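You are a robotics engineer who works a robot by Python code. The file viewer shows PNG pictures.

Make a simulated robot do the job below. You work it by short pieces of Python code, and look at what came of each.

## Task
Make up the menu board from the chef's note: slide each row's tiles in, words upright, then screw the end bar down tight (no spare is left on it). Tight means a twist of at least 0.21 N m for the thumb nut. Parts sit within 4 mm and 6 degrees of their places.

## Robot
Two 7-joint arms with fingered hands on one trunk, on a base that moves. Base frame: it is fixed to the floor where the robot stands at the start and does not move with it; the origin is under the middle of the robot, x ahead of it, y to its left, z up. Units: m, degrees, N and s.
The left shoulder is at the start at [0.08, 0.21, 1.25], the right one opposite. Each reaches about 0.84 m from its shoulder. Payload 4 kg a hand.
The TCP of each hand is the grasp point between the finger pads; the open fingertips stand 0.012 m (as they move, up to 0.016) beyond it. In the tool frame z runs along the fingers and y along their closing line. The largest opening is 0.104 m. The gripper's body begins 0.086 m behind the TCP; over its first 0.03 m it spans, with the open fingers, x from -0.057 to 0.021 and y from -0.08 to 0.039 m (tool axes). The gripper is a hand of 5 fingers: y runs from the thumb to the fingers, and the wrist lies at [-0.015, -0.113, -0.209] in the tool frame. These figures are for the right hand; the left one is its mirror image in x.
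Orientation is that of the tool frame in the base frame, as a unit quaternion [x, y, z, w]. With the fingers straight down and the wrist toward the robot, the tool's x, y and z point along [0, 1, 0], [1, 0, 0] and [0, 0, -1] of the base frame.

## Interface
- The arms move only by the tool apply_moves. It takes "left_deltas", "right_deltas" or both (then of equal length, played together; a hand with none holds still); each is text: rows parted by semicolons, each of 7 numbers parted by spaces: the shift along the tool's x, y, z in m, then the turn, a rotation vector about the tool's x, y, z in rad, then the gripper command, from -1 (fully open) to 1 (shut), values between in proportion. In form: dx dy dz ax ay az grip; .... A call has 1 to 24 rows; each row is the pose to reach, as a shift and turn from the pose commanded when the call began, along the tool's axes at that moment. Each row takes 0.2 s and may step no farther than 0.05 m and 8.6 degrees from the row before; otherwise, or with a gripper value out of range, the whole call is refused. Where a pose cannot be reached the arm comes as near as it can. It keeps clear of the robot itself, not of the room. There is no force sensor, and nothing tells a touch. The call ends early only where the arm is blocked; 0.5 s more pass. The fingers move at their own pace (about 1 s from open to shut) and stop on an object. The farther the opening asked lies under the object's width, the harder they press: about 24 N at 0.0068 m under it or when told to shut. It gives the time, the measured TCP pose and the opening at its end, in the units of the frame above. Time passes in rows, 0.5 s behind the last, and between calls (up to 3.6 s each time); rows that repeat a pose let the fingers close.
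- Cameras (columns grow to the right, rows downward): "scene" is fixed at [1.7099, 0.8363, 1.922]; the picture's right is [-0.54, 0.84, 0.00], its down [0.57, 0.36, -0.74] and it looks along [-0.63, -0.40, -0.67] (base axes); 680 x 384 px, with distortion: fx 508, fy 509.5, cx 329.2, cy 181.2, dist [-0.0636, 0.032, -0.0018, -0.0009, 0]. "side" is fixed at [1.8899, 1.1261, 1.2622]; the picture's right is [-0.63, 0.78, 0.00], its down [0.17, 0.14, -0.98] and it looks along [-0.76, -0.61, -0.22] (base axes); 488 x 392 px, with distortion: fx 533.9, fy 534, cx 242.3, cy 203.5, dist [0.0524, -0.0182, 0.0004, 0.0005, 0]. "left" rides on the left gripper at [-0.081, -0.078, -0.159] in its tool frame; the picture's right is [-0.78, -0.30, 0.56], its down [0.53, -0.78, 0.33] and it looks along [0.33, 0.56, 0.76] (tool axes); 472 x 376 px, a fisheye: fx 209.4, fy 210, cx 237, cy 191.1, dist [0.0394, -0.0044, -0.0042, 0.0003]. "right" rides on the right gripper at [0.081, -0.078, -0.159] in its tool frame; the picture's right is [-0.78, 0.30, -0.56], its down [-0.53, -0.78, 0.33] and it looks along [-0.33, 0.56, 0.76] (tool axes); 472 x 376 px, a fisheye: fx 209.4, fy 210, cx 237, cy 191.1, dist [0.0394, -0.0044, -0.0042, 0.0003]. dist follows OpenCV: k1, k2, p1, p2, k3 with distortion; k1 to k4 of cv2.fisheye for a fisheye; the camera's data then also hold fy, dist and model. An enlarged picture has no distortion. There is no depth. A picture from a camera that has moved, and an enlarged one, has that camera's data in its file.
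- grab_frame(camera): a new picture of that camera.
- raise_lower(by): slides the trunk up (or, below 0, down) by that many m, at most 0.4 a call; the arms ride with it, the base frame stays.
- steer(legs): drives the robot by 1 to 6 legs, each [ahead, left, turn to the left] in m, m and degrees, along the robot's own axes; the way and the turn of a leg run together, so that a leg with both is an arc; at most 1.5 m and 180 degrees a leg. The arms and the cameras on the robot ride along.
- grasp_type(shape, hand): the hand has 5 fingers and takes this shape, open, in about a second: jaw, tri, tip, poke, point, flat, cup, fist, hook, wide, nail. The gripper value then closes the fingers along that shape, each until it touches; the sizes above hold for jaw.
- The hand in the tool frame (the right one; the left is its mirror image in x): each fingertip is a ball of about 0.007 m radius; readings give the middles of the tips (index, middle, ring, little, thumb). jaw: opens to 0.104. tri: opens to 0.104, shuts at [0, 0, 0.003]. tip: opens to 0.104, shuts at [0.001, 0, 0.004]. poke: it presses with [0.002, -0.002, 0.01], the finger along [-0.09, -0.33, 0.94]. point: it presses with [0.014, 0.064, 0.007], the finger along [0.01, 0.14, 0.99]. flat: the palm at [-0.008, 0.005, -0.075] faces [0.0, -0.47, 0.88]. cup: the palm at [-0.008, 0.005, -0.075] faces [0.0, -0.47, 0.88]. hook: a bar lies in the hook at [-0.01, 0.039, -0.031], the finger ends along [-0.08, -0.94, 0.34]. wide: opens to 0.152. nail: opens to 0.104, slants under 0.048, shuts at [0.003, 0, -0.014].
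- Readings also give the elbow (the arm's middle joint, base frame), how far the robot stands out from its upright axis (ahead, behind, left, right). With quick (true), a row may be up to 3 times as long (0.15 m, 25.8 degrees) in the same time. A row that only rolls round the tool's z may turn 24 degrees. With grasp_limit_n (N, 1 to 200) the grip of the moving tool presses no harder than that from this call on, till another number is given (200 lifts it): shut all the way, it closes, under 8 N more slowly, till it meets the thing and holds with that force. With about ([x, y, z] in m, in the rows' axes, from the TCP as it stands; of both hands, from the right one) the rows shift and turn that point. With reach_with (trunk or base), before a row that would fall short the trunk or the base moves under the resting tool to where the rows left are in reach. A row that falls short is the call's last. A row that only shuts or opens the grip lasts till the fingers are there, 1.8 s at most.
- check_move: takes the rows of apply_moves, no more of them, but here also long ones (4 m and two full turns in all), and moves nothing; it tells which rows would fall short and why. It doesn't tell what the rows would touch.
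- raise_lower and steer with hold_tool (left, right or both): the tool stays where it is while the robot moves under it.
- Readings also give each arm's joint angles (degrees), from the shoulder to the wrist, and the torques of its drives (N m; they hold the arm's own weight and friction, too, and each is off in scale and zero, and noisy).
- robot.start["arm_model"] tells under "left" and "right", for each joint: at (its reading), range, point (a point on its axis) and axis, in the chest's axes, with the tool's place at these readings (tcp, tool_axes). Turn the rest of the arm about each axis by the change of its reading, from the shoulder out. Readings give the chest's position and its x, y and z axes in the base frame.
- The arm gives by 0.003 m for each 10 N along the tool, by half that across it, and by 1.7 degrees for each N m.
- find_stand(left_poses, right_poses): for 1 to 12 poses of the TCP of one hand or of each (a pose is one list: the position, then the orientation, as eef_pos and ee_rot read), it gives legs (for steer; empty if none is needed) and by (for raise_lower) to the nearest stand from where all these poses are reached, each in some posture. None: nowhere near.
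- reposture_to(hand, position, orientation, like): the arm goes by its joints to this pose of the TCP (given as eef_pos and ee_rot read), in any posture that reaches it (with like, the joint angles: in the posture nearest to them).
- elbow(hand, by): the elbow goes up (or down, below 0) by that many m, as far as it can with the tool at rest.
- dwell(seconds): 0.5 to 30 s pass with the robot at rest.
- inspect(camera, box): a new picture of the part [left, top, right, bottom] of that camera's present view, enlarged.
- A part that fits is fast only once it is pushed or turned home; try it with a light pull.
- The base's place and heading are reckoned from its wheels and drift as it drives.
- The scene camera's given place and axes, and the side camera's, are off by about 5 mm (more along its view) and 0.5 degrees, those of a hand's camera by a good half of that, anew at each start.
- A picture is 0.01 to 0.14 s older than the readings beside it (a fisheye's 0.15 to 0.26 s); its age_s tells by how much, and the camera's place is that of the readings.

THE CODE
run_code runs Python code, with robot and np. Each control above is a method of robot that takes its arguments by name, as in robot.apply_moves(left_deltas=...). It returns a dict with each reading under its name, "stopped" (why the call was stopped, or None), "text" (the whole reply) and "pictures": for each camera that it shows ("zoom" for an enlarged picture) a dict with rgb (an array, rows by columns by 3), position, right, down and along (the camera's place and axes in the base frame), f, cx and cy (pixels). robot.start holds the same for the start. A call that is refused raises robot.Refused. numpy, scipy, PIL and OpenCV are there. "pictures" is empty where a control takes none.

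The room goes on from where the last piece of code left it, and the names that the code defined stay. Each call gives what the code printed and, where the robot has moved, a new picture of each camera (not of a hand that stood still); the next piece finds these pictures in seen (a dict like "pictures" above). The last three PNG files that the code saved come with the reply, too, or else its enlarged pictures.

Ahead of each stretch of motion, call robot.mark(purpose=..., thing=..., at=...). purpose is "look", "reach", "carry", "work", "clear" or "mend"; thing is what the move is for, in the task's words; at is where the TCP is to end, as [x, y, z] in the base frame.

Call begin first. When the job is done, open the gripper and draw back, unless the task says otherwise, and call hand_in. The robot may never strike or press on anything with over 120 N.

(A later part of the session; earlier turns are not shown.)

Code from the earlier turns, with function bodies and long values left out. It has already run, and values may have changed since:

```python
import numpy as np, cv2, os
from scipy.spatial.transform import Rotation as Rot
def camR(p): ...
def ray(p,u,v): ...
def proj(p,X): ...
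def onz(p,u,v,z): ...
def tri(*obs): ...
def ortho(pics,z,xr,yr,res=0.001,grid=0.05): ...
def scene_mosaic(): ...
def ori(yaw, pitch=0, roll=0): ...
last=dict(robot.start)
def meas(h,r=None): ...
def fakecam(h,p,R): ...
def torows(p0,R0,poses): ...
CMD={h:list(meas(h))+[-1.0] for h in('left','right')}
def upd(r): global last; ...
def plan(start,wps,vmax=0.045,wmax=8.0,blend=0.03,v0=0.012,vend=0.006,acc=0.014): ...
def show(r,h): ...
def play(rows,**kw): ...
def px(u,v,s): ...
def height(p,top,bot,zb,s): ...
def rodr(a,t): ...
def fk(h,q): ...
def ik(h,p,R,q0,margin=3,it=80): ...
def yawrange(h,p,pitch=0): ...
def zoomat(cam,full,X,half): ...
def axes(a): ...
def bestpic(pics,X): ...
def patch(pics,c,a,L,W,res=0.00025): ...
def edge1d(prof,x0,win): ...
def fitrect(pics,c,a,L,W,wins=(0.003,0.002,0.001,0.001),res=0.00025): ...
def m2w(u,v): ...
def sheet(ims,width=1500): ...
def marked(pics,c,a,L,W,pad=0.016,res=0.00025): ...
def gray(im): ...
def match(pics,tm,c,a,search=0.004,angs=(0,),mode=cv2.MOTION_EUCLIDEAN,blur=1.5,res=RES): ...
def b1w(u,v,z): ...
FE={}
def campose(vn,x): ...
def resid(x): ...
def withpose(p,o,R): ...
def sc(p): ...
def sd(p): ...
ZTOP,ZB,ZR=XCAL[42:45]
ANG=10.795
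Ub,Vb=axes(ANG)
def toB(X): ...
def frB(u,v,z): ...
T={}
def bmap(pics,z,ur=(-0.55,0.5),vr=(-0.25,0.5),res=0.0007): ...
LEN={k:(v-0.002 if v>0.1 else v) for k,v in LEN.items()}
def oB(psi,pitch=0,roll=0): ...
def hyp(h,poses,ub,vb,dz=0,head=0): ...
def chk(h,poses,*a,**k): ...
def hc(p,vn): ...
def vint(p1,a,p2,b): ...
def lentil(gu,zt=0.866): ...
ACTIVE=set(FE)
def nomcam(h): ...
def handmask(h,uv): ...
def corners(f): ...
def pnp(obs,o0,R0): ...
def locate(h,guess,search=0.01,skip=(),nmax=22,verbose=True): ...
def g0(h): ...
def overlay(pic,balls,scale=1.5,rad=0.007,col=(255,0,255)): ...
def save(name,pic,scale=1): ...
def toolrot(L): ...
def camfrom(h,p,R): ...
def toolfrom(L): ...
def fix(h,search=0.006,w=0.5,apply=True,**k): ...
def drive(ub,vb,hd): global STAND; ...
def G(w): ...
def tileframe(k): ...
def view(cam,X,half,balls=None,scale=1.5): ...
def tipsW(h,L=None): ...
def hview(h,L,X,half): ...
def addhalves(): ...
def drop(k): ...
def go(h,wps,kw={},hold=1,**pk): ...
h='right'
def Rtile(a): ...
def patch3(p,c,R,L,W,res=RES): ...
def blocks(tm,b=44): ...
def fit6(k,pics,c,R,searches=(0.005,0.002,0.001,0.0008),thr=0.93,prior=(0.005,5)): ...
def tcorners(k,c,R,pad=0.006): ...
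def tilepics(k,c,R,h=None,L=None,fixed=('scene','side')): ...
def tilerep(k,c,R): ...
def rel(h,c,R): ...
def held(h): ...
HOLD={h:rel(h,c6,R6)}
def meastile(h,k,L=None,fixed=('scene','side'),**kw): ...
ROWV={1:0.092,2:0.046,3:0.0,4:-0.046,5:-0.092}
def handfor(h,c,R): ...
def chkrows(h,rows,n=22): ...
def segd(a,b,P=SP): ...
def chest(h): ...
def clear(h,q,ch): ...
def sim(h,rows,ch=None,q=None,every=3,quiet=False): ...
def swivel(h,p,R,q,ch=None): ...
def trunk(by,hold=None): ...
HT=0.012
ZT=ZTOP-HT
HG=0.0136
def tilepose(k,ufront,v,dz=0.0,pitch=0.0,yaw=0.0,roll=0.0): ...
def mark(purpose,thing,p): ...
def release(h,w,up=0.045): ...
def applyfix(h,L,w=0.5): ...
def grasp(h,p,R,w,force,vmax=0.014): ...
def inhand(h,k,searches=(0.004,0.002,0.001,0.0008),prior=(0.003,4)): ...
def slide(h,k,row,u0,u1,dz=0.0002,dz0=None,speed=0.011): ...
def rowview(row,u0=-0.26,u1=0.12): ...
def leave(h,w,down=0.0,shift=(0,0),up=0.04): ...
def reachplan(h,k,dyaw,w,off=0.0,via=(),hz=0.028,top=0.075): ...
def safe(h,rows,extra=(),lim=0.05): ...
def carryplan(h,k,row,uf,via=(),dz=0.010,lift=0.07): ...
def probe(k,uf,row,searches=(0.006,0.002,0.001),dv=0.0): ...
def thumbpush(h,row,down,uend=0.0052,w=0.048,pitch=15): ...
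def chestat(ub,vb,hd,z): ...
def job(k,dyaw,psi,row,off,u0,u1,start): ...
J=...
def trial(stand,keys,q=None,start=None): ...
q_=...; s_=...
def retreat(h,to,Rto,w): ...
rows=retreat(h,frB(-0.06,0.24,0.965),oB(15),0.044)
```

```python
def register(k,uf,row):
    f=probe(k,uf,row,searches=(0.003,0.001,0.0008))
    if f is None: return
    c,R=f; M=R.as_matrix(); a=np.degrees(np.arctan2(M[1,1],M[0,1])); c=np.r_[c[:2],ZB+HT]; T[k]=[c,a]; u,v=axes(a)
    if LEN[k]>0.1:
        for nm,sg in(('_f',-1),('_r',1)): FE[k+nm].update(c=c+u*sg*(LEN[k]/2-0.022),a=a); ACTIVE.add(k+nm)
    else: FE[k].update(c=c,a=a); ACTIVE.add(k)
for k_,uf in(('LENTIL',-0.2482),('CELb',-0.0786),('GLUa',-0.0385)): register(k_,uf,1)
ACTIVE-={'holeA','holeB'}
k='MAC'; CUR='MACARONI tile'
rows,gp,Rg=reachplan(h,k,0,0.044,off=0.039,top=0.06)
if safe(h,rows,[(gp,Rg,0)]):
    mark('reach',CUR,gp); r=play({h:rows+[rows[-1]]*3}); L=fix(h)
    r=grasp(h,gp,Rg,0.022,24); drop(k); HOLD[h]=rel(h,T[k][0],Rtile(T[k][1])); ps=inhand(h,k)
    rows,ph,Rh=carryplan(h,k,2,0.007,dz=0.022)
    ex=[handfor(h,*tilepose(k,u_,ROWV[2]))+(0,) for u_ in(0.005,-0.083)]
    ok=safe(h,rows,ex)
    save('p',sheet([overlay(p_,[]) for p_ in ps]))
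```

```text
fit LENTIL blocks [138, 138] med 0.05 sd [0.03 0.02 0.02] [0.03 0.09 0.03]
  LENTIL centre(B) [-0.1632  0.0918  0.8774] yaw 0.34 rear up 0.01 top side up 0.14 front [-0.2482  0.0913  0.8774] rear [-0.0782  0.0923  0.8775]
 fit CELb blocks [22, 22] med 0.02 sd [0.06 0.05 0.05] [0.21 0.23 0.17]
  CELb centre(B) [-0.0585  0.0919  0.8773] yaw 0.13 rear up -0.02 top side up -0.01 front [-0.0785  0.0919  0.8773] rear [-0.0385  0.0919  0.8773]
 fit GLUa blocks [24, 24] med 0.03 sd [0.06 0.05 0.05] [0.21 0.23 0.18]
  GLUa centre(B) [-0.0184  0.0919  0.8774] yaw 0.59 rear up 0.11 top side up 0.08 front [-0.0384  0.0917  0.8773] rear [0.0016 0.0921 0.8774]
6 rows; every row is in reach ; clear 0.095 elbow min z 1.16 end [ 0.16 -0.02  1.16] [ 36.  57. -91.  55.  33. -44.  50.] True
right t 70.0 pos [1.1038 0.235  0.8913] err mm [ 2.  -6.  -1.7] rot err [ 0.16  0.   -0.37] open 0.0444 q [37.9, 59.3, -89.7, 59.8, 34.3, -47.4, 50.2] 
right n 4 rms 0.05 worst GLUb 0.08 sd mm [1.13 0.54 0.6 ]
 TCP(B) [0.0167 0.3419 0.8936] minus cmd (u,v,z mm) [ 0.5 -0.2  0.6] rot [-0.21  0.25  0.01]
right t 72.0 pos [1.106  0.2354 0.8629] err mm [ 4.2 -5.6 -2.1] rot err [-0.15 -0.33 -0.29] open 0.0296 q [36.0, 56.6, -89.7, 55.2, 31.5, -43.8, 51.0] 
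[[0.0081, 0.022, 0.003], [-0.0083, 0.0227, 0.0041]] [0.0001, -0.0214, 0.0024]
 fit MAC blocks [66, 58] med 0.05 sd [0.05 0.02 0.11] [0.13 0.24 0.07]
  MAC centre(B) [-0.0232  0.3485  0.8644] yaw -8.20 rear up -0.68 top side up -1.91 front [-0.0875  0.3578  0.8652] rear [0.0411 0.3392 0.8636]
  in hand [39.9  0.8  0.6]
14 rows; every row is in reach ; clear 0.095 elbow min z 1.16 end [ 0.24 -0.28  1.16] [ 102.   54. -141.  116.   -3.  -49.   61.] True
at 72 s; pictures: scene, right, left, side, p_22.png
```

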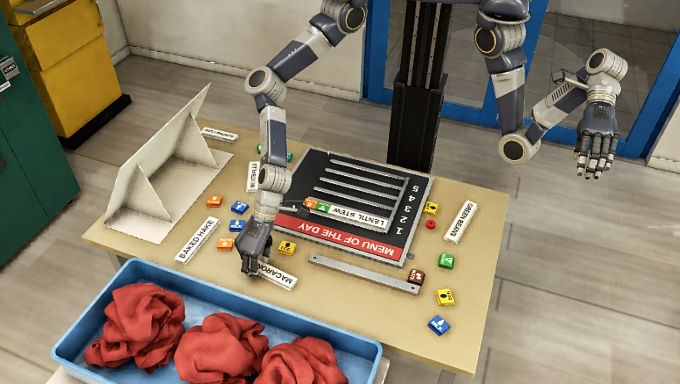

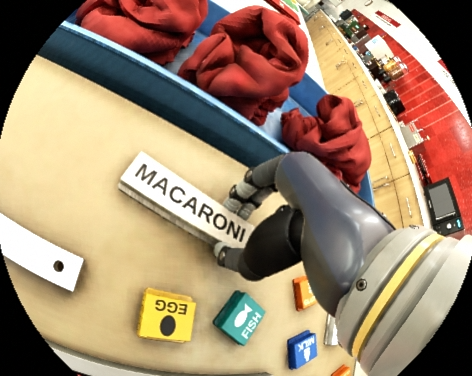

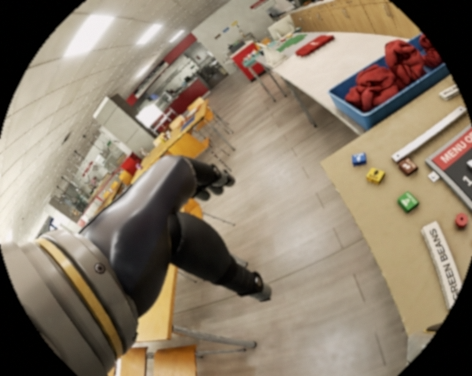

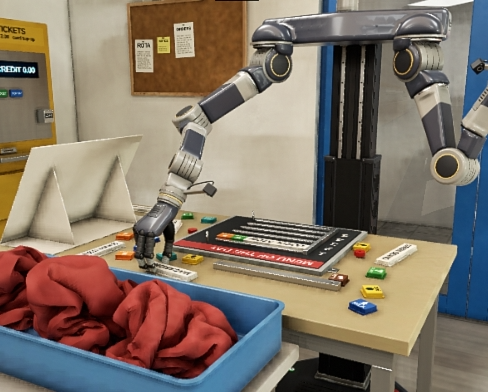

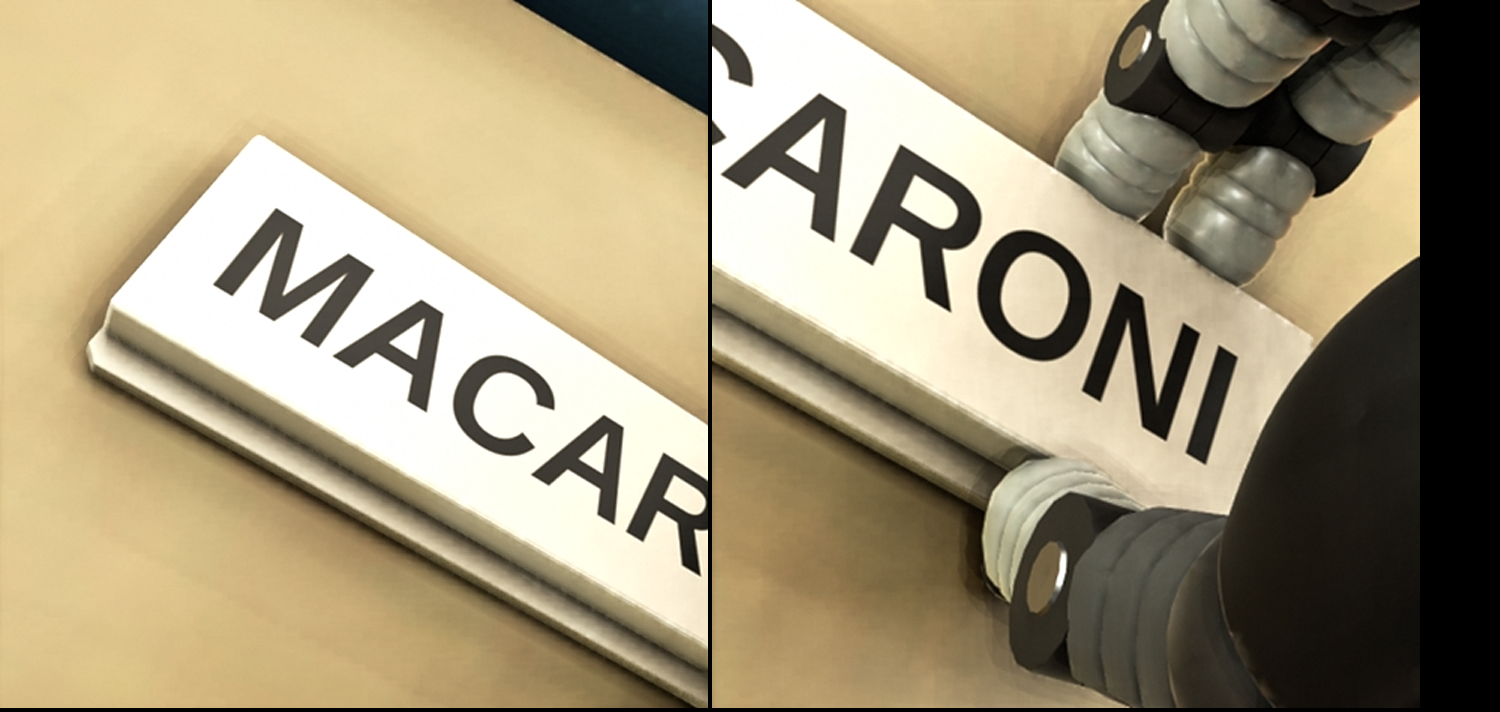

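```python
mark('carry',CUR,ph); r=play({h:rows+[rows[-1]]*3}); print(r['right_fingertips']); L=fix(h)
ps=inhand(h,k,searches=(0.01,0.003,0.001,0.0008),prior=(0.006,6))
ps=meastile(h,k)
save('p',sheet([overlay(view('side',frB(0.07,0.046,ZB+0.015),0.08),tipsW(h)),overlay(ps[0],[],1)]))
```

```text
right t 75.7 pos [0.8303 0.0862 0.8958] err mm [ 2.2 -5.2 -4.6] rot err [-0.02 -0.39 -0.55] open 0.0261 q [103.1, 72.0, -137.1, 114.9, 6.9, -33.1, 63.7] 
[[0.0095, 0.0208, 0.0051], [-0.0089, 0.0225, 0.0042], [-0.0251, -0.0049, -0.0647], [-0.0364, -0.006, -0.07], [0.0004, -0.0213, 0.0034]]
right n 13 rms 0.31 worst tip1 0.85 sd mm [0.17 0.3  0.27]
 TCP(B) [0.113  0.045  0.8976] minus cmd (u,v,z mm) [ 1.1 -0.3 -2.8] rot [ 0.32 -0.03 -0.16]
 fit MAC blocks [68, 55] med 0.05 sd [0.06 0.02 0.1 ] [0.14 0.25 0.07]
  MAC centre(B) [0.0732 0.0452 0.8945] yaw 0.35 rear up 1.73 top side up 0.06 front [0.0083 0.0448 0.8926] rear [0.1382 0.0456 0.8965]
  in hand [39.8  0.2  2.6]
 fit MAC blocks [87, 89] med 0.04 sd [0.04 0.03 0.03] [0.04 0.12 0.05]
  MAC centre(B) [0.0727 0.0456 0.8942] yaw 0.30 rear up 2.26 top side up 0.96 front [0.0078 0.0453 0.8917] rear [0.1377 0.0459 0.8968]
  in hand [40.3  0.6  2.9] [  0.4 178.4   1.7]
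at 76 s; pictures: scene, right, side, p_23.png
```

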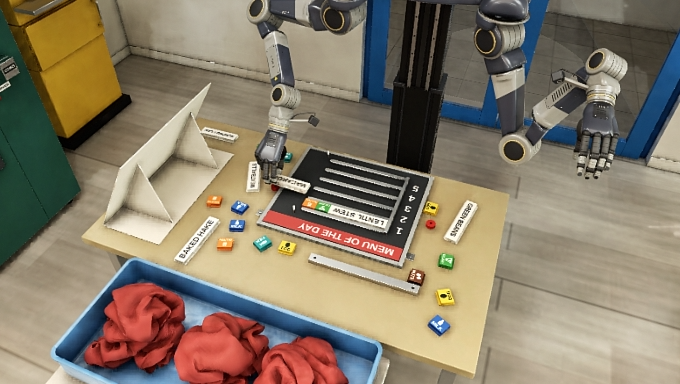

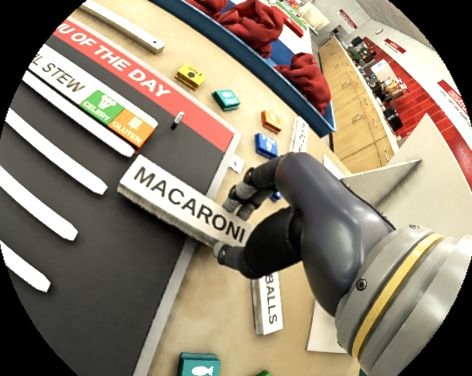

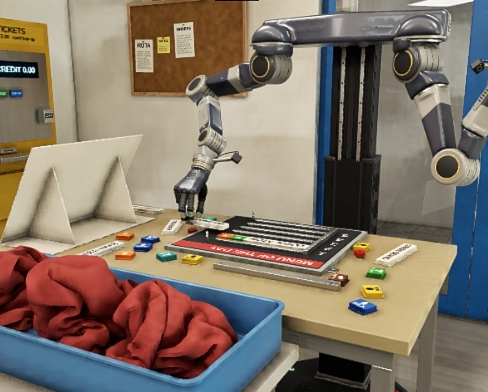

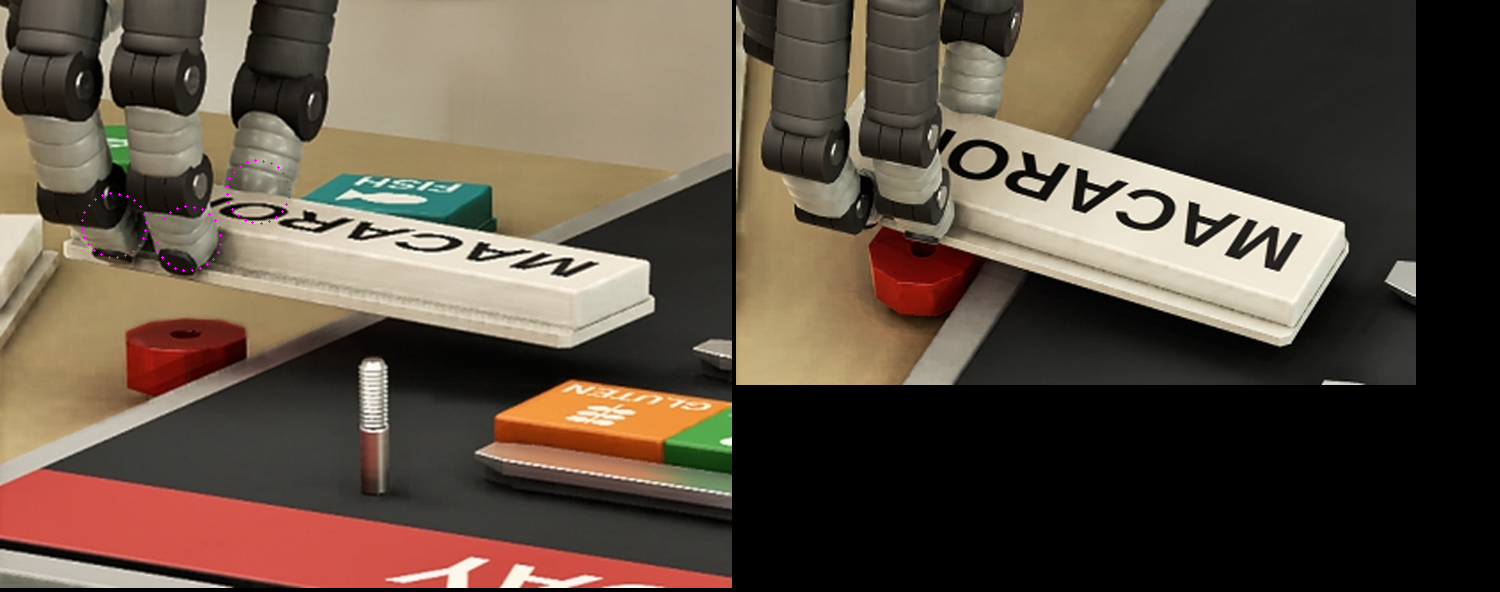

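```python
ACTIVE-={'tip0','tip1'}
p1,R1_=handfor(h,*tilepose(k,0.004,ROWV[2],-0.0003,2.2))
r=go(h,[(p1,R1_,None)],hold=0,vmax=0.008,v0=0.004,vend=0.002,acc=0.003)
ps=meastile(h,k)
save('p',sheet([overlay(view('side',frB(0.01,0.046,ZB+0.005),0.04),[]),overlay(view('side',frB(0.11,0.05,ZB+0.005),0.04),[])]))
```

```text
right t 76.8 pos [0.8295 0.0915 0.8813] err mm [ 1.9 -2.5 -1.6] rot err [-0.03  0.11 -0.1 ] open 0.0272 q [101.6, 70.1, -137.6, 112.8, 7.1, -33.6, 63.5] 
 fit MAC blocks [88, 89] med 0.05 sd [0.04 0.03 0.03] [0.04 0.13 0.04]
  MAC centre(B) [0.0689 0.0466 0.881 ] yaw -0.06 rear up 1.05 top side up -0.66 front [0.0039 0.0466 0.8798] rear [0.1339 0.0465 0.8822]
  in hand [40.3  1.2  1.5] [  0.3 179.6   2.8]
at 77 s; pictures: scene, right, side, p_24.png
```

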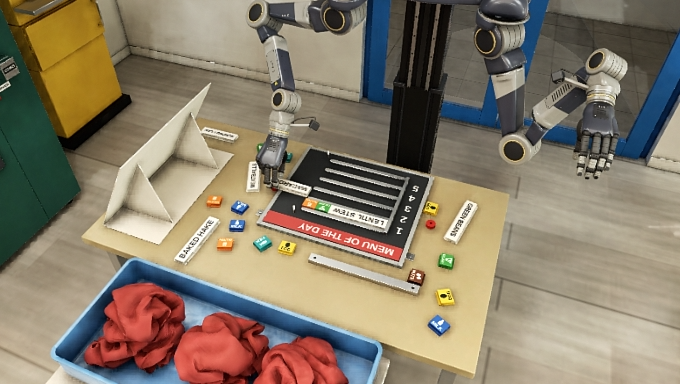

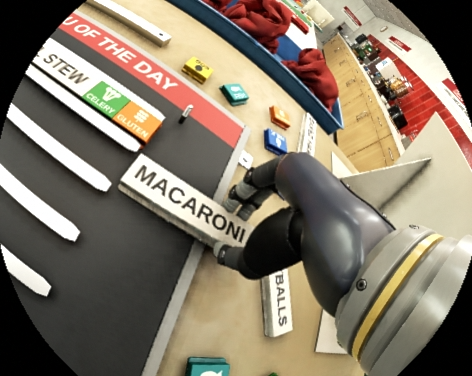

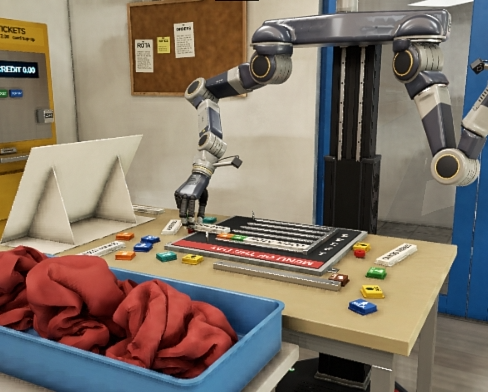

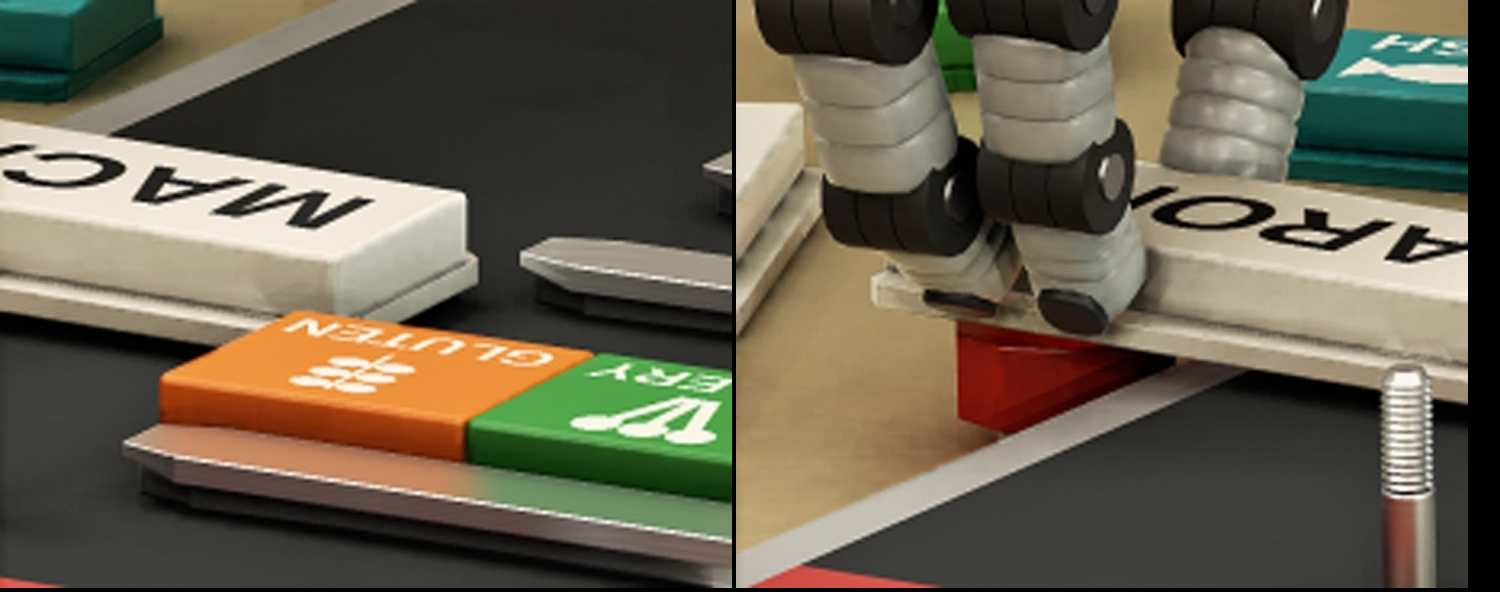

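```python
def dishin(h,k,row,prof,uend):
    v=ROWV[row]; wps=[handfor(h,*tilepose(k,u_,v,dz,pt))+(None,sp) for u_,dz,pt,sp in prof]
    wps+=[handfor(h,*tilepose(k,uend,v,-0.0002,0.0))+(None,0.012)]
    mark('work','slide %s into row %d'%(CUR,row),wps[-1][0]); print('end TCP',toB(wps[-1][0]))
    return go(h,wps,hold=0,v0=0.002,vend=0.003,acc=0.003,blend=0.001)
r=dishin(h,k,2,[(0.0035,-0.0007,2.2,0.002),(-0.008,-0.0006,2.1,0.005),(-0.034,-0.0005,1.8,0.011),(-0.05,-0.0003,0.5,0.012)],-0.084)
print(r['right_joint torques'])
ps=meastile(h,k)
save('p',sheet([overlay(view('side',frB(0.02,0.046,ZB+0.012),0.06),[]),rowview(2)]))
```

```text
end TCP [0.0214 0.0446 0.8783]
right t 80.1 pos [0.8124 0.177  0.8777] err mm [ 1.8 -3.3 -0.6] rot err [-0.08  0.1  -0.37] open 0.0265 q [95.0, 58.3, -141.9, 116.5, -5.5, -49.2, 72.9] 
[-0.46, 6.19, 2.24, 5.31, -0.11, 0.52, 0.05]
 fit MAC blocks [86, 88] med 0.09 sd [0.04 0.03 0.03] [0.04 0.13 0.06]
  MAC centre(B) [-0.0187  0.0457  0.8774] yaw -0.61 rear up 0.09 top side up 0.17 front [-0.0837  0.0464  0.8773] rear [0.0463 0.045  0.8775]
  in hand [40.   0.9  1.2] [ -0.6 179.5   2.5]
at 80 s; pictures: scene, right, side, p_25.png
```

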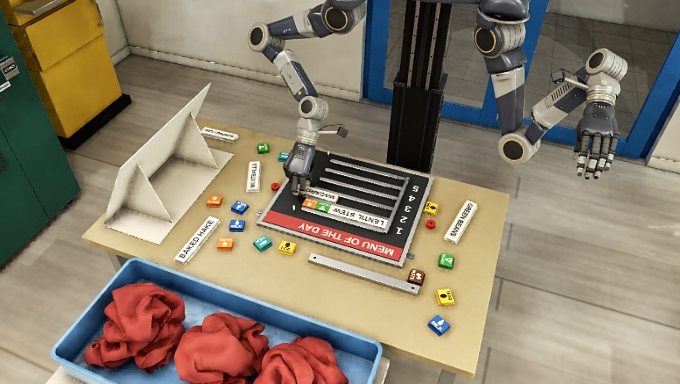

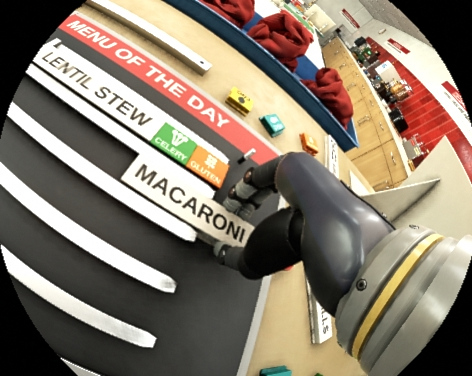

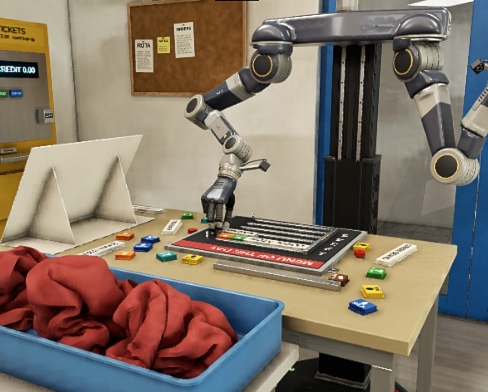

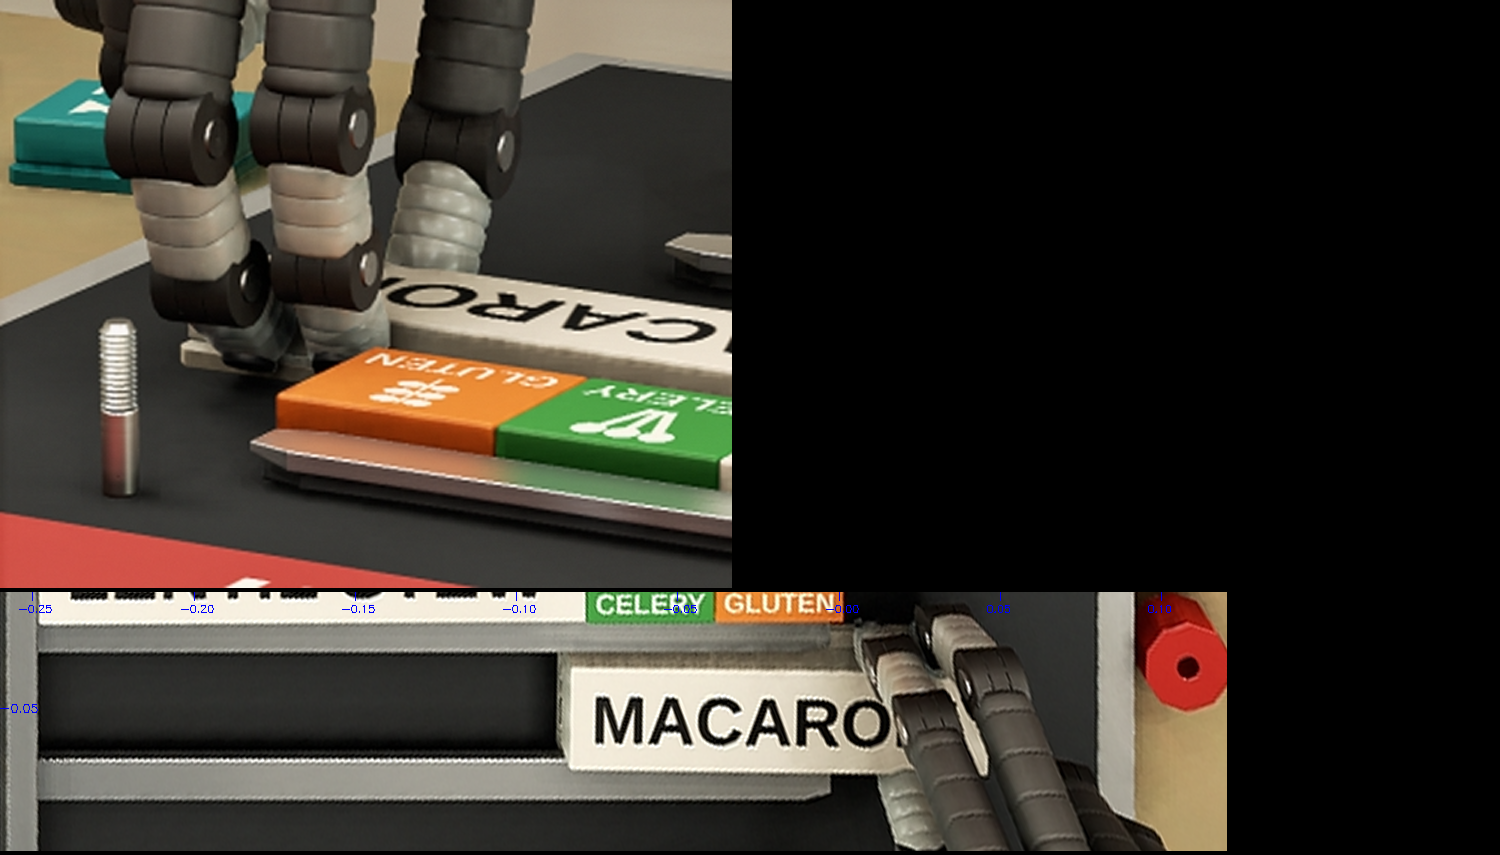

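```python
def fetch(h,k,dyaw,row,uf,via=(),via2=(),off=None,force=12,dz=0.010,wo=None,kw={},top=0.075):
    ends=abs(dyaw)==90; wo=wo or (0.053 if ends else 0.044); wc=0.030 if ends else 0.022
    if off is None: off=0.0 if ends else 0.003
    rows,gp,Rg=reachplan(h,k,dyaw,wo,off=off,via=via,top=top)
    if not safe(h,rows,[(gp,Rg,0)],lim=0.035): return False
    mark('reach',CUR,gp); r=play({h:rows+[rows[-1]]*3},**kw)
    if r['stopped']: return False
    L=fix(h)
    if L is None or np.linalg.norm(L['p']-L['cmd'][0])>0.006: return False
    return take(h,k,gp,Rg,wc,force,row,uf,via2,dz)
def take(h,k,gp,Rg,wc,force,row,uf,via2=(),dz=0.010):
    r=grasp(h,gp,Rg,wc,force); drop(k); HOLD[h]=rel(h,T[k][0],Rtile(T[k][1])); ps=inhand(h,k)
    if not(wc+0.002<r[h+'_opening']<wc+0.012): print('odd opening'); save('p',sheet([overlay(p_,[]) for p_ in ps])); return False
    return bring(h,k,row,uf,via2,dz)
def bring(h,k,row,uf,via2=(),dz=0.010,lift=0.07):
    rows,ph,Rh=carryplan(h,k,row,uf,via=via2,dz=dz,lift=lift)
    ex=[handfor(h,*tilepose(k,u_,ROWV[row]))+(0,) for u_ in(uf,0.0 if LEN[k]<0.1 else 0.046-LEN[k])]
    if not safe(h,rows,ex,lim=0.035): return False
    mark('carry',CUR,ph); r=play({h:rows+[rows[-1]]*3}); L=fix(h)
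    ps=inhand(h,k) if LEN[k]<0.1 else inhand(h,k,searches=(0.014,0.004,0.001,0.0008),prior=(0.006,6))
    save('p',sheet([overlay(view('side',frB(0.06,ROWV[row],ZB+0.015),0.07),tipsW(h)),overlay(ps[0],[],1.2)]))
    return True
r=leave(h,0.044)
k='GLUb'; CUR='GLUTEN tile'
ok=fetch(h,k,0,2,0.052); print(ok)
```

```text
right t 82.2 pos [0.8116 0.1793 0.9172] err mm [ 1.  -1.  -1.1] rot err [-0.08  0.1  -0.37] open 0.0451 q [93.7, 62.5, -137.5, 123.5, 0.8, -53.8, 70.8] 
11 rows; every row is in reach ; clear 0.087 elbow min z 1.21 end [ 0.23 -0.06  1.22] [  52.   69. -112.   48.  113.  -27.  -38.] True
right t 85.7 pos [1.0922 0.1001 0.8921] err mm [ 2.2 -5.6 -0.9] rot err [-0.2   0.11 -0.35] open 0.0448 q [55.8, 70.8, -107.1, 53.7, 102.7, -30.8, -29.9] 
right n 4 rms 0.03 worst MILKb 0.04 sd mm [2.13 2.02 1.11]
 TCP(B) [0.146  0.3043 0.8943] minus cmd (u,v,z mm) [-1.  -0.8  1.3] rot [-0.34 -0.45 -0.01]
right t 87.9 pos [1.092  0.1007 0.8634] err mm [ 2.  -5.  -1.6] rot err [ 0.19 -0.37 -0.25] open 0.0288 q [54.2, 66.0, -104.5, 48.5, 103.4, -30.0, -35.7] 
[[0.0087, 0.0194, 0.004], [-0.0087, 0.021, 0.0036]] [-0.0002, -0.0218, 0.002]
 fit GLUb blocks [21] med 0.03 sd [0.6  0.14 0.93] [0.68 0.68 0.26]
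  GLUb centre(B) [0.1447 0.3028 0.8628] yaw 22.96 rear up -0.11 top side up -1.62 front [0.1263 0.295  0.8628] rear [0.1631 0.3106 0.8628]
  in hand [ 2.9 -1.3  2.2]
13 rows; every row is in reach ; clear 0.086 elbow min z 1.15 end [ 0.24 -0.28  1.15] [ 102.   53. -140.  117.   -2.  -50.   62.] True
right t 91.2 pos [0.8259 0.1237 0.8881] err mm [ 2.8 -4.4 -1.5] rot err [ 0.34 -0.06  0.03] open 0.0284 q [98.5, 67.1, -139.1, 115.8, 1.2, -40.5, 71.0] 
right n 11 rms 0.21 worst OFTHE 0.33 sd mm [0.2  0.28 0.25]
 TCP(B) [0.0755 0.0474 0.8886] minus cmd (u,v,z mm) [ 0.5  0.2 -1. ] rot [0.01 0.32 0.37]
 fit GLUb blocks [20] med 0.04 sd [0.6  0.4  1.03] [0.71 0.77 0.28]
  GLUb centre(B) [0.0729 0.0461 0.8856] yaw -0.33 rear up 0.53 top side up -0.47 front [0.0529 0.0462 0.8854] rear [0.0929 0.046  0.8858]
  in hand [ 2.5 -1.4  2.9]
True
at 91 s; pictures: scene, right, side, p_26.png
```

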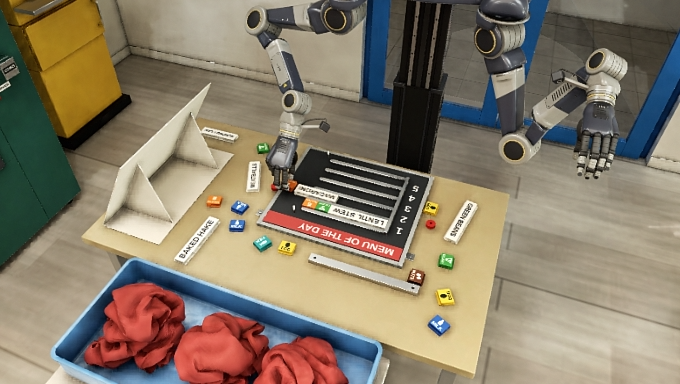

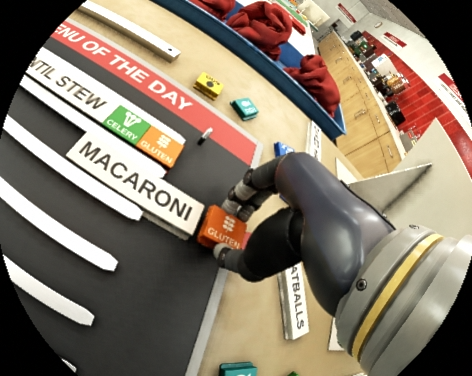

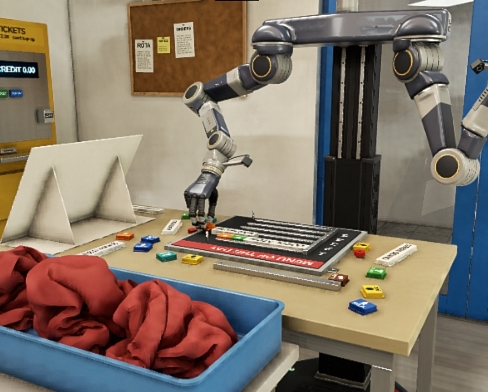

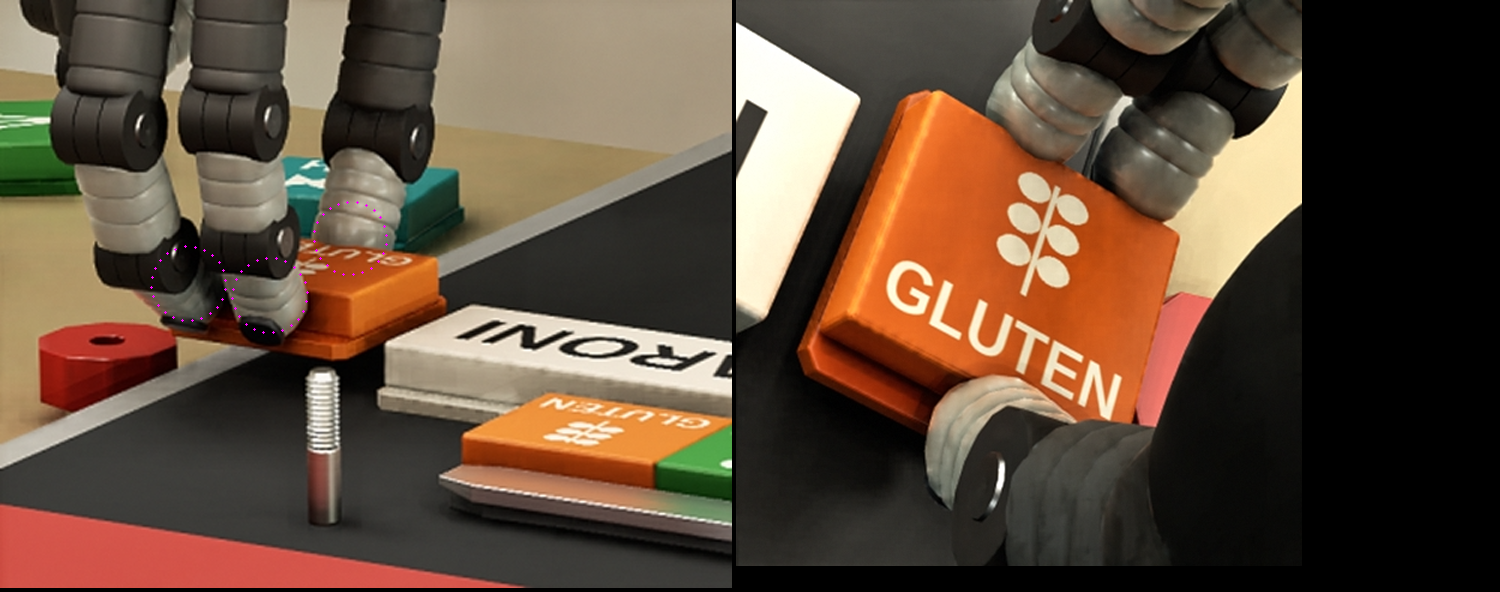

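```python
r=slide(h,k,2,0.051,-0.002,dz=-0.0013,dz0=-0.0003)
probe('MAC',-0.132,2); f=probe(k,-0.002,2); ps=inhand(h,k)
save('p',sheet([overlay(view('side',frB(0.02,0.046,ZB+0.012),0.06),[]),overlay(ps[0],[],1.2)]))
```

```text
right t 93.2 pos [0.8151 0.1784 0.8774] err mm [ 2.1 -3.1 -1.6] rot err [-0.33  0.04 -0.48] open 0.0284 q [93.4, 58.6, -141.7, 116.4, -6.3, -50.5, 75.9] 
 fit MAC blocks [111, 111] med 0.04 sd [0.03 0.02 0.02] [0.03 0.1  0.03]
  MAC centre(B) [-0.0669  0.0459  0.8773] yaw -0.20 rear up 0.06 top side up 0.19 front [-0.1319  0.0462  0.8772] rear [-0.0019  0.0457  0.8773]
 fit GLUb blocks [7, 7] med 0.03 sd [0.15 0.13 0.16] [0.81 0.6  0.61]
  GLUb centre(B) [0.0182 0.0457 0.8773] yaw -0.36 rear up 0.07 top side up -0.05 front [-0.0018  0.0458  0.8773] rear [0.0382 0.0455 0.8773]
 fit GLUb blocks [20] med 0.04 sd [0.57 0.36 0.97] [0.7  0.74 0.28]
  GLUb centre(B) [0.018  0.0459 0.8763] yaw -0.04 rear up 0.11 top side up -0.26 front [-0.002   0.046   0.8763] rear [0.038  0.0459 0.8763]
  in hand [ 2.5 -1.5  2.7]
at 93 s; pictures: scene, right, side, p_27.png
```

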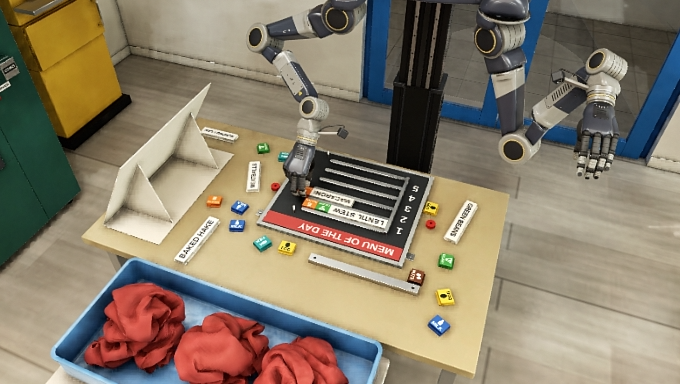

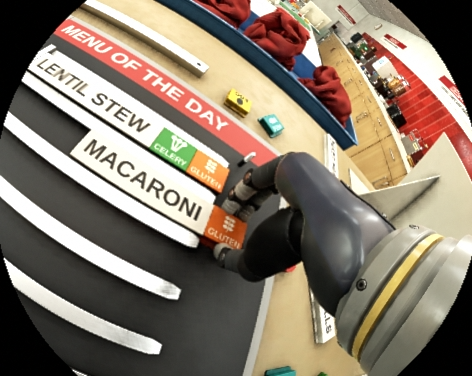

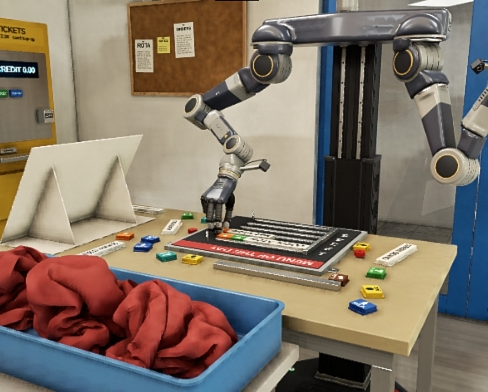

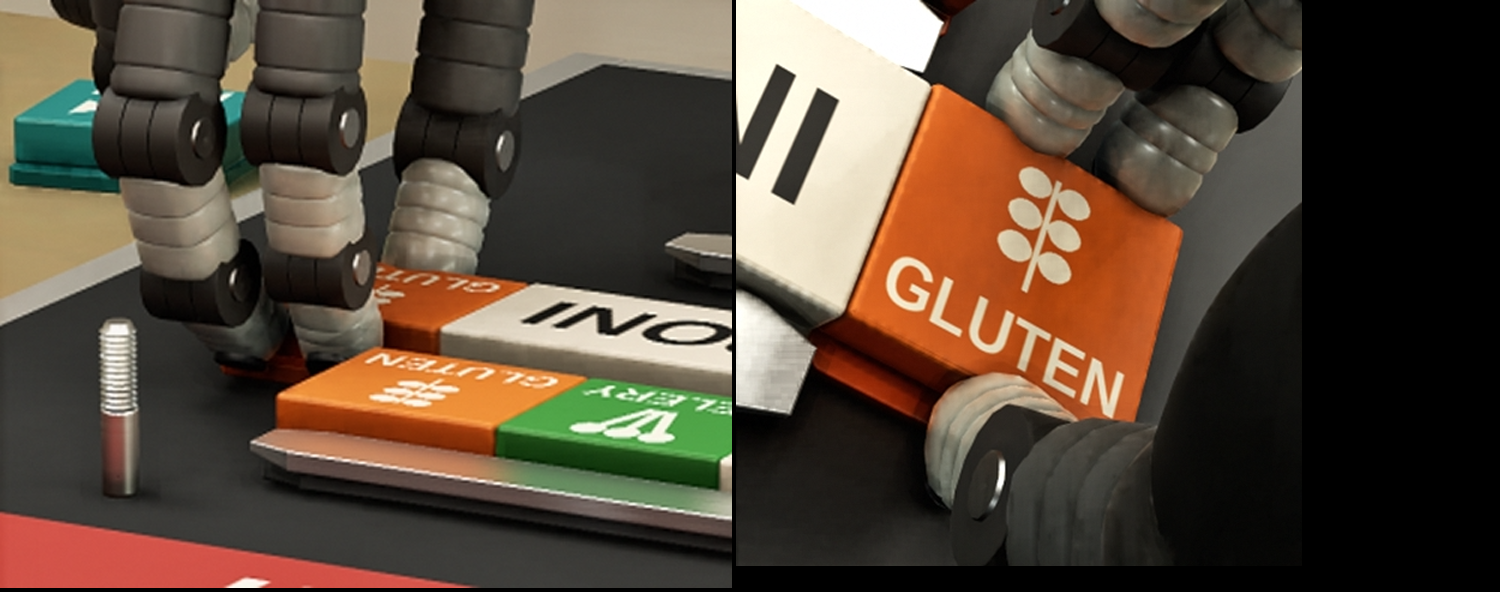

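```python
r=leave(h,0.044)
k='MILKc'; CUR='MILK tile'
ok=fetch(h,k,0,2,0.044,top=0.065); print(ok)
```

```text
right t 95.3 pos [0.8163 0.1764 0.9168] err mm [ 3.3 -5.1 -2.2] rot err [-0.33  0.04 -0.48] open 0.0427 q [91.9, 63.1, -137.7, 122.9, -0.5, -54.4, 74.5] 
8 rows; every row is in reach ; clear 0.076 elbow min z 1.22 end [ 0.29 -0.17  1.25] [  77.   74. -128.   86.   31.  -25.   63.] True
right t 97.7 pos [0.9601 0.0441 0.8925] err mm [ 1.2 -5.  -0.5] rot err [ 0.17 -0.32 -0.36] open 0.0427 q [78.9, 78.9, -127.2, 91.3, 33.1, -26.8, 63.9] 
right n 5 rms 0.06 worst MILKc 0.09 sd mm [0.44 0.88 0.61]
 TCP(B) [0.1785 0.1648 0.8934] minus cmd (u,v,z mm) [ 0.5 -1.   0.4] rot [ 0.21  0.19 -0.06]
right t 99.7 pos [0.9609 0.0445 0.8635] err mm [ 2.  -4.6 -1.5] rot err [ 0.17 -0.32 -0.36] open 0.0287 q [78.6, 73.7, -127.4, 86.8, 29.5, -25.7, 63.4] 
[[0.008, 0.0193, 0.0037], [-0.0093, 0.0198, 0.0035]] [-0.0002, -0.0242, 0.0035]
 fit MILKc blocks [20] med 0.02 sd [0.41 0.36 0.82] [0.69 0.68 0.29]
  MILKc centre(B) [0.175  0.1642 0.863 ] yaw -6.66 rear up 0.10 top side up -0.94 front [0.1552 0.1665 0.863 ] rear [0.1949 0.1619 0.863 ]
  in hand [ 2.8 -1.9  2. ]
10 rows; every row is in reach ; clear 0.079 elbow min z 1.18 end [ 0.26 -0.25  1.18] [  95.   59. -140.  117.   -1.  -49.   69.] True
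right t 102.5 pos [0.8252 0.1326 0.8858] err mm [ 3.  -3.6 -3.6] rot err [ 0.09 -0.28 -0.44] open 0.0254 q [96.8, 66.7, -138.8, 115.9, 2.1, -41.3, 70.0] 
right n 11 rms 0.21 worst GLUa 0.34 sd mm [0.21 0.28 0.25]
 TCP(B) [0.067  0.0489 0.8896] minus cmd (u,v,z mm) [0.3 1.1 0.2] rot [ 0.2  -0.04  0.04]
 fit MILKc blocks [18] med 0.02 sd [0.52 0.35 0.92] [0.72 0.73 0.3 ]
  MILKc centre(B) [0.0642 0.0472 0.8865] yaw 0.70 rear up -0.46 top side up -0.30 front [0.0442 0.047  0.8867] rear [0.0842 0.0475 0.8864]
  in hand [ 2.8 -1.7  3. ]
True
at 103 s; pictures: scene, right, side, p_28.png
```

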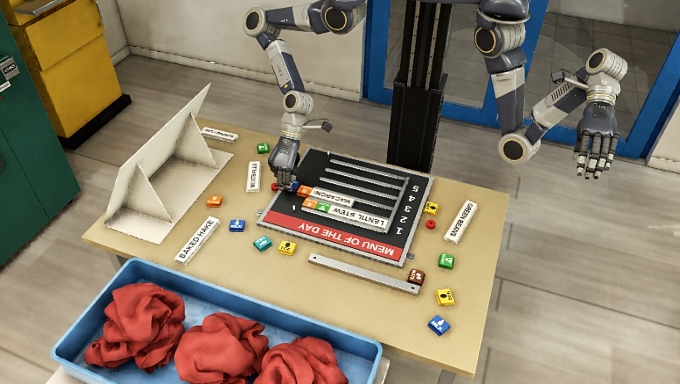

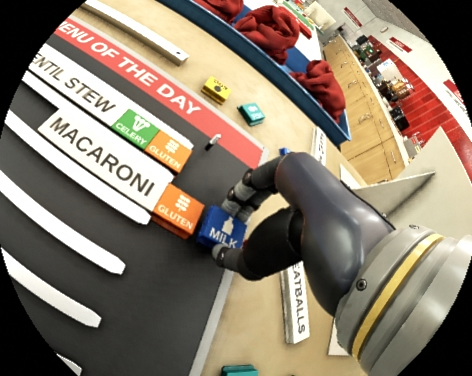

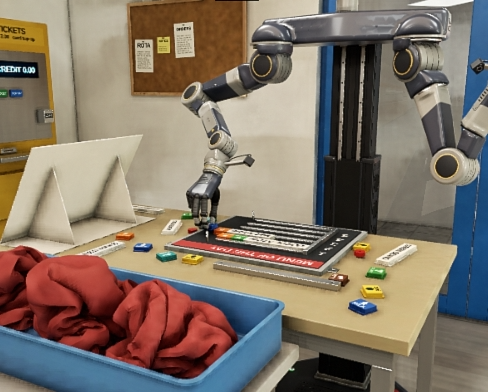

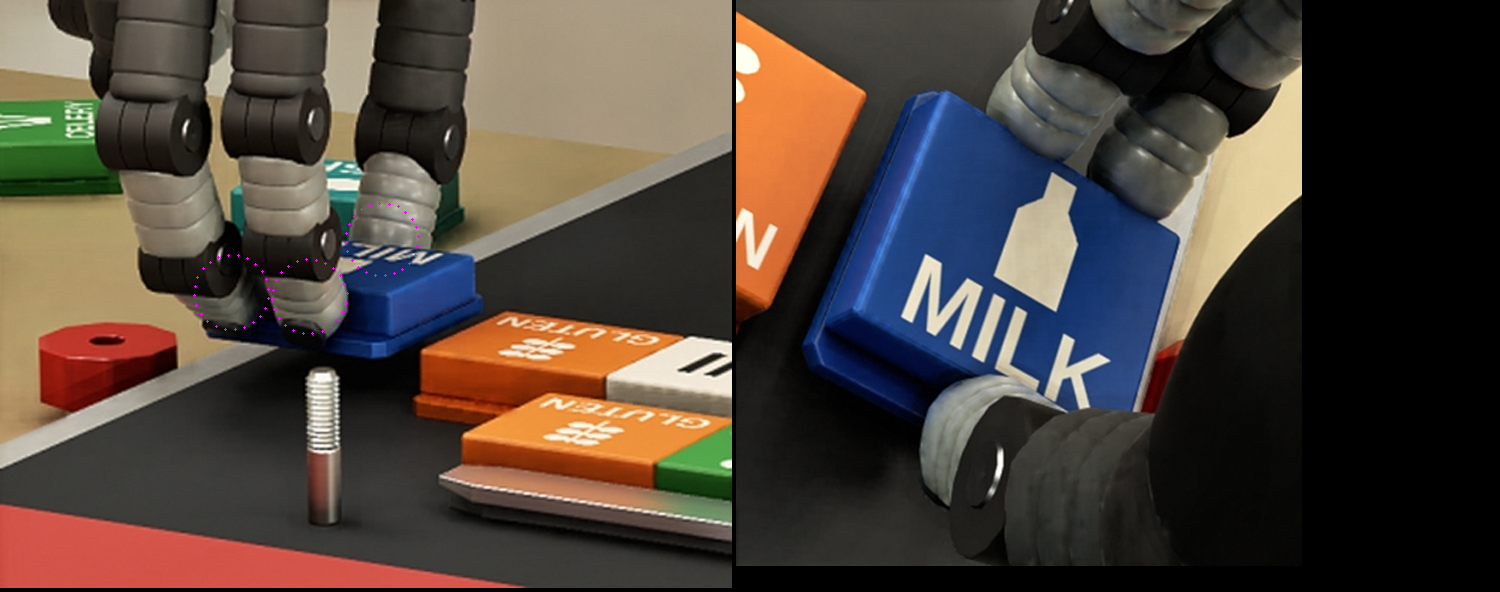

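```python
r=slide(h,k,2,0.043,-0.002,dz=-0.0012,dz0=-0.0003)
probe('MAC',-0.172,2); probe('GLUb',-0.042,2); f=probe(k,-0.002,2)
good=f is not None and abs(f[0][2]-ZB-HT)<0.001 and abs(toB(f[0])[1]-ROWV[2])<0.002
if good:
    r=leave(h,0.044); k='EGGa'; CUR='EGG tile'
    rows,gp,Rg=reachplan(h,k,90,0.053,via=[(frB(-0.2,0.17,0.955),oB(15))]); safe(h,rows,[(gp,Rg,0)])
    for dz in(-0.03,-0.05):
        print(dz,chk(h,[(p_-[0,0,dz],R_,g_) for p_,R_,g_ in rows[::2]+[(gp,Rg,0)]]))
```

```text
right t 105.0 pos [0.8149 0.1771 0.8777] err mm [ 1.5 -4.3 -1.5] rot err [ 0.02  0.01 -0.02] open 0.0252 q [94.9, 56.9, -140.3, 116.2, -3.9, -50.7, 70.3] 
 fit MAC blocks [111, 111] med 0.05 sd [0.03 0.02 0.02] [0.03 0.11 0.04]
  MAC centre(B) [-0.1077  0.0463  0.8774] yaw -0.32 rear up 0.08 top side up 0.10 front [-0.1727  0.0466  0.8773] rear [-0.0427  0.0459  0.8775]
 fit GLUb blocks [24, 24] med 0.03 sd [0.06 0.05 0.05] [0.21 0.23 0.18]
  GLUb centre(B) [-0.0224  0.0459  0.8773] yaw -0.20 rear up 0.07 top side up 0.07 front [-0.0424  0.046   0.8773] rear [-0.0024  0.0459  0.8773]
 fit MILKc blocks [6, 6] med 0.03 sd [0.15 0.14 0.19] [0.81 0.86 0.66]
  MILKc centre(B) [0.0181 0.0462 0.8772] yaw -0.88 rear up -0.20 top side up -0.18 front [-0.0019  0.0465  0.8773] rear [0.0381 0.0459 0.8772]
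right t 107.1 pos [0.8159 0.1788 0.9185] err mm [ 2.5 -2.6 -0.7] rot err [ 0.02  0.   -0.18] open 0.0434 q [93.8, 60.7, -136.0, 123.3, 2.0, -55.7, 68.1] 
16 rows; right hand would fall short: row 17 (row 17: joint 4 at its end (1 is at the shoulder); short by 0.004 m and 0.0 degrees; the last pose is in reach with the trunk moved by -0.05 m; with reach_with the robot looks for a place from which the rows are in reach) ; clear 0.112 elbow min z 1.12 end [-0.17 -0.01  1.19] [-40.  65. -67.   5.  43. -33.  35.] False
-0.03 every row is in reach
-0.05 every row is in reach
at 107 s; pictures: scene, right, side, 514_zoom.png, 515_zoom.png, 516_zoom.png
```

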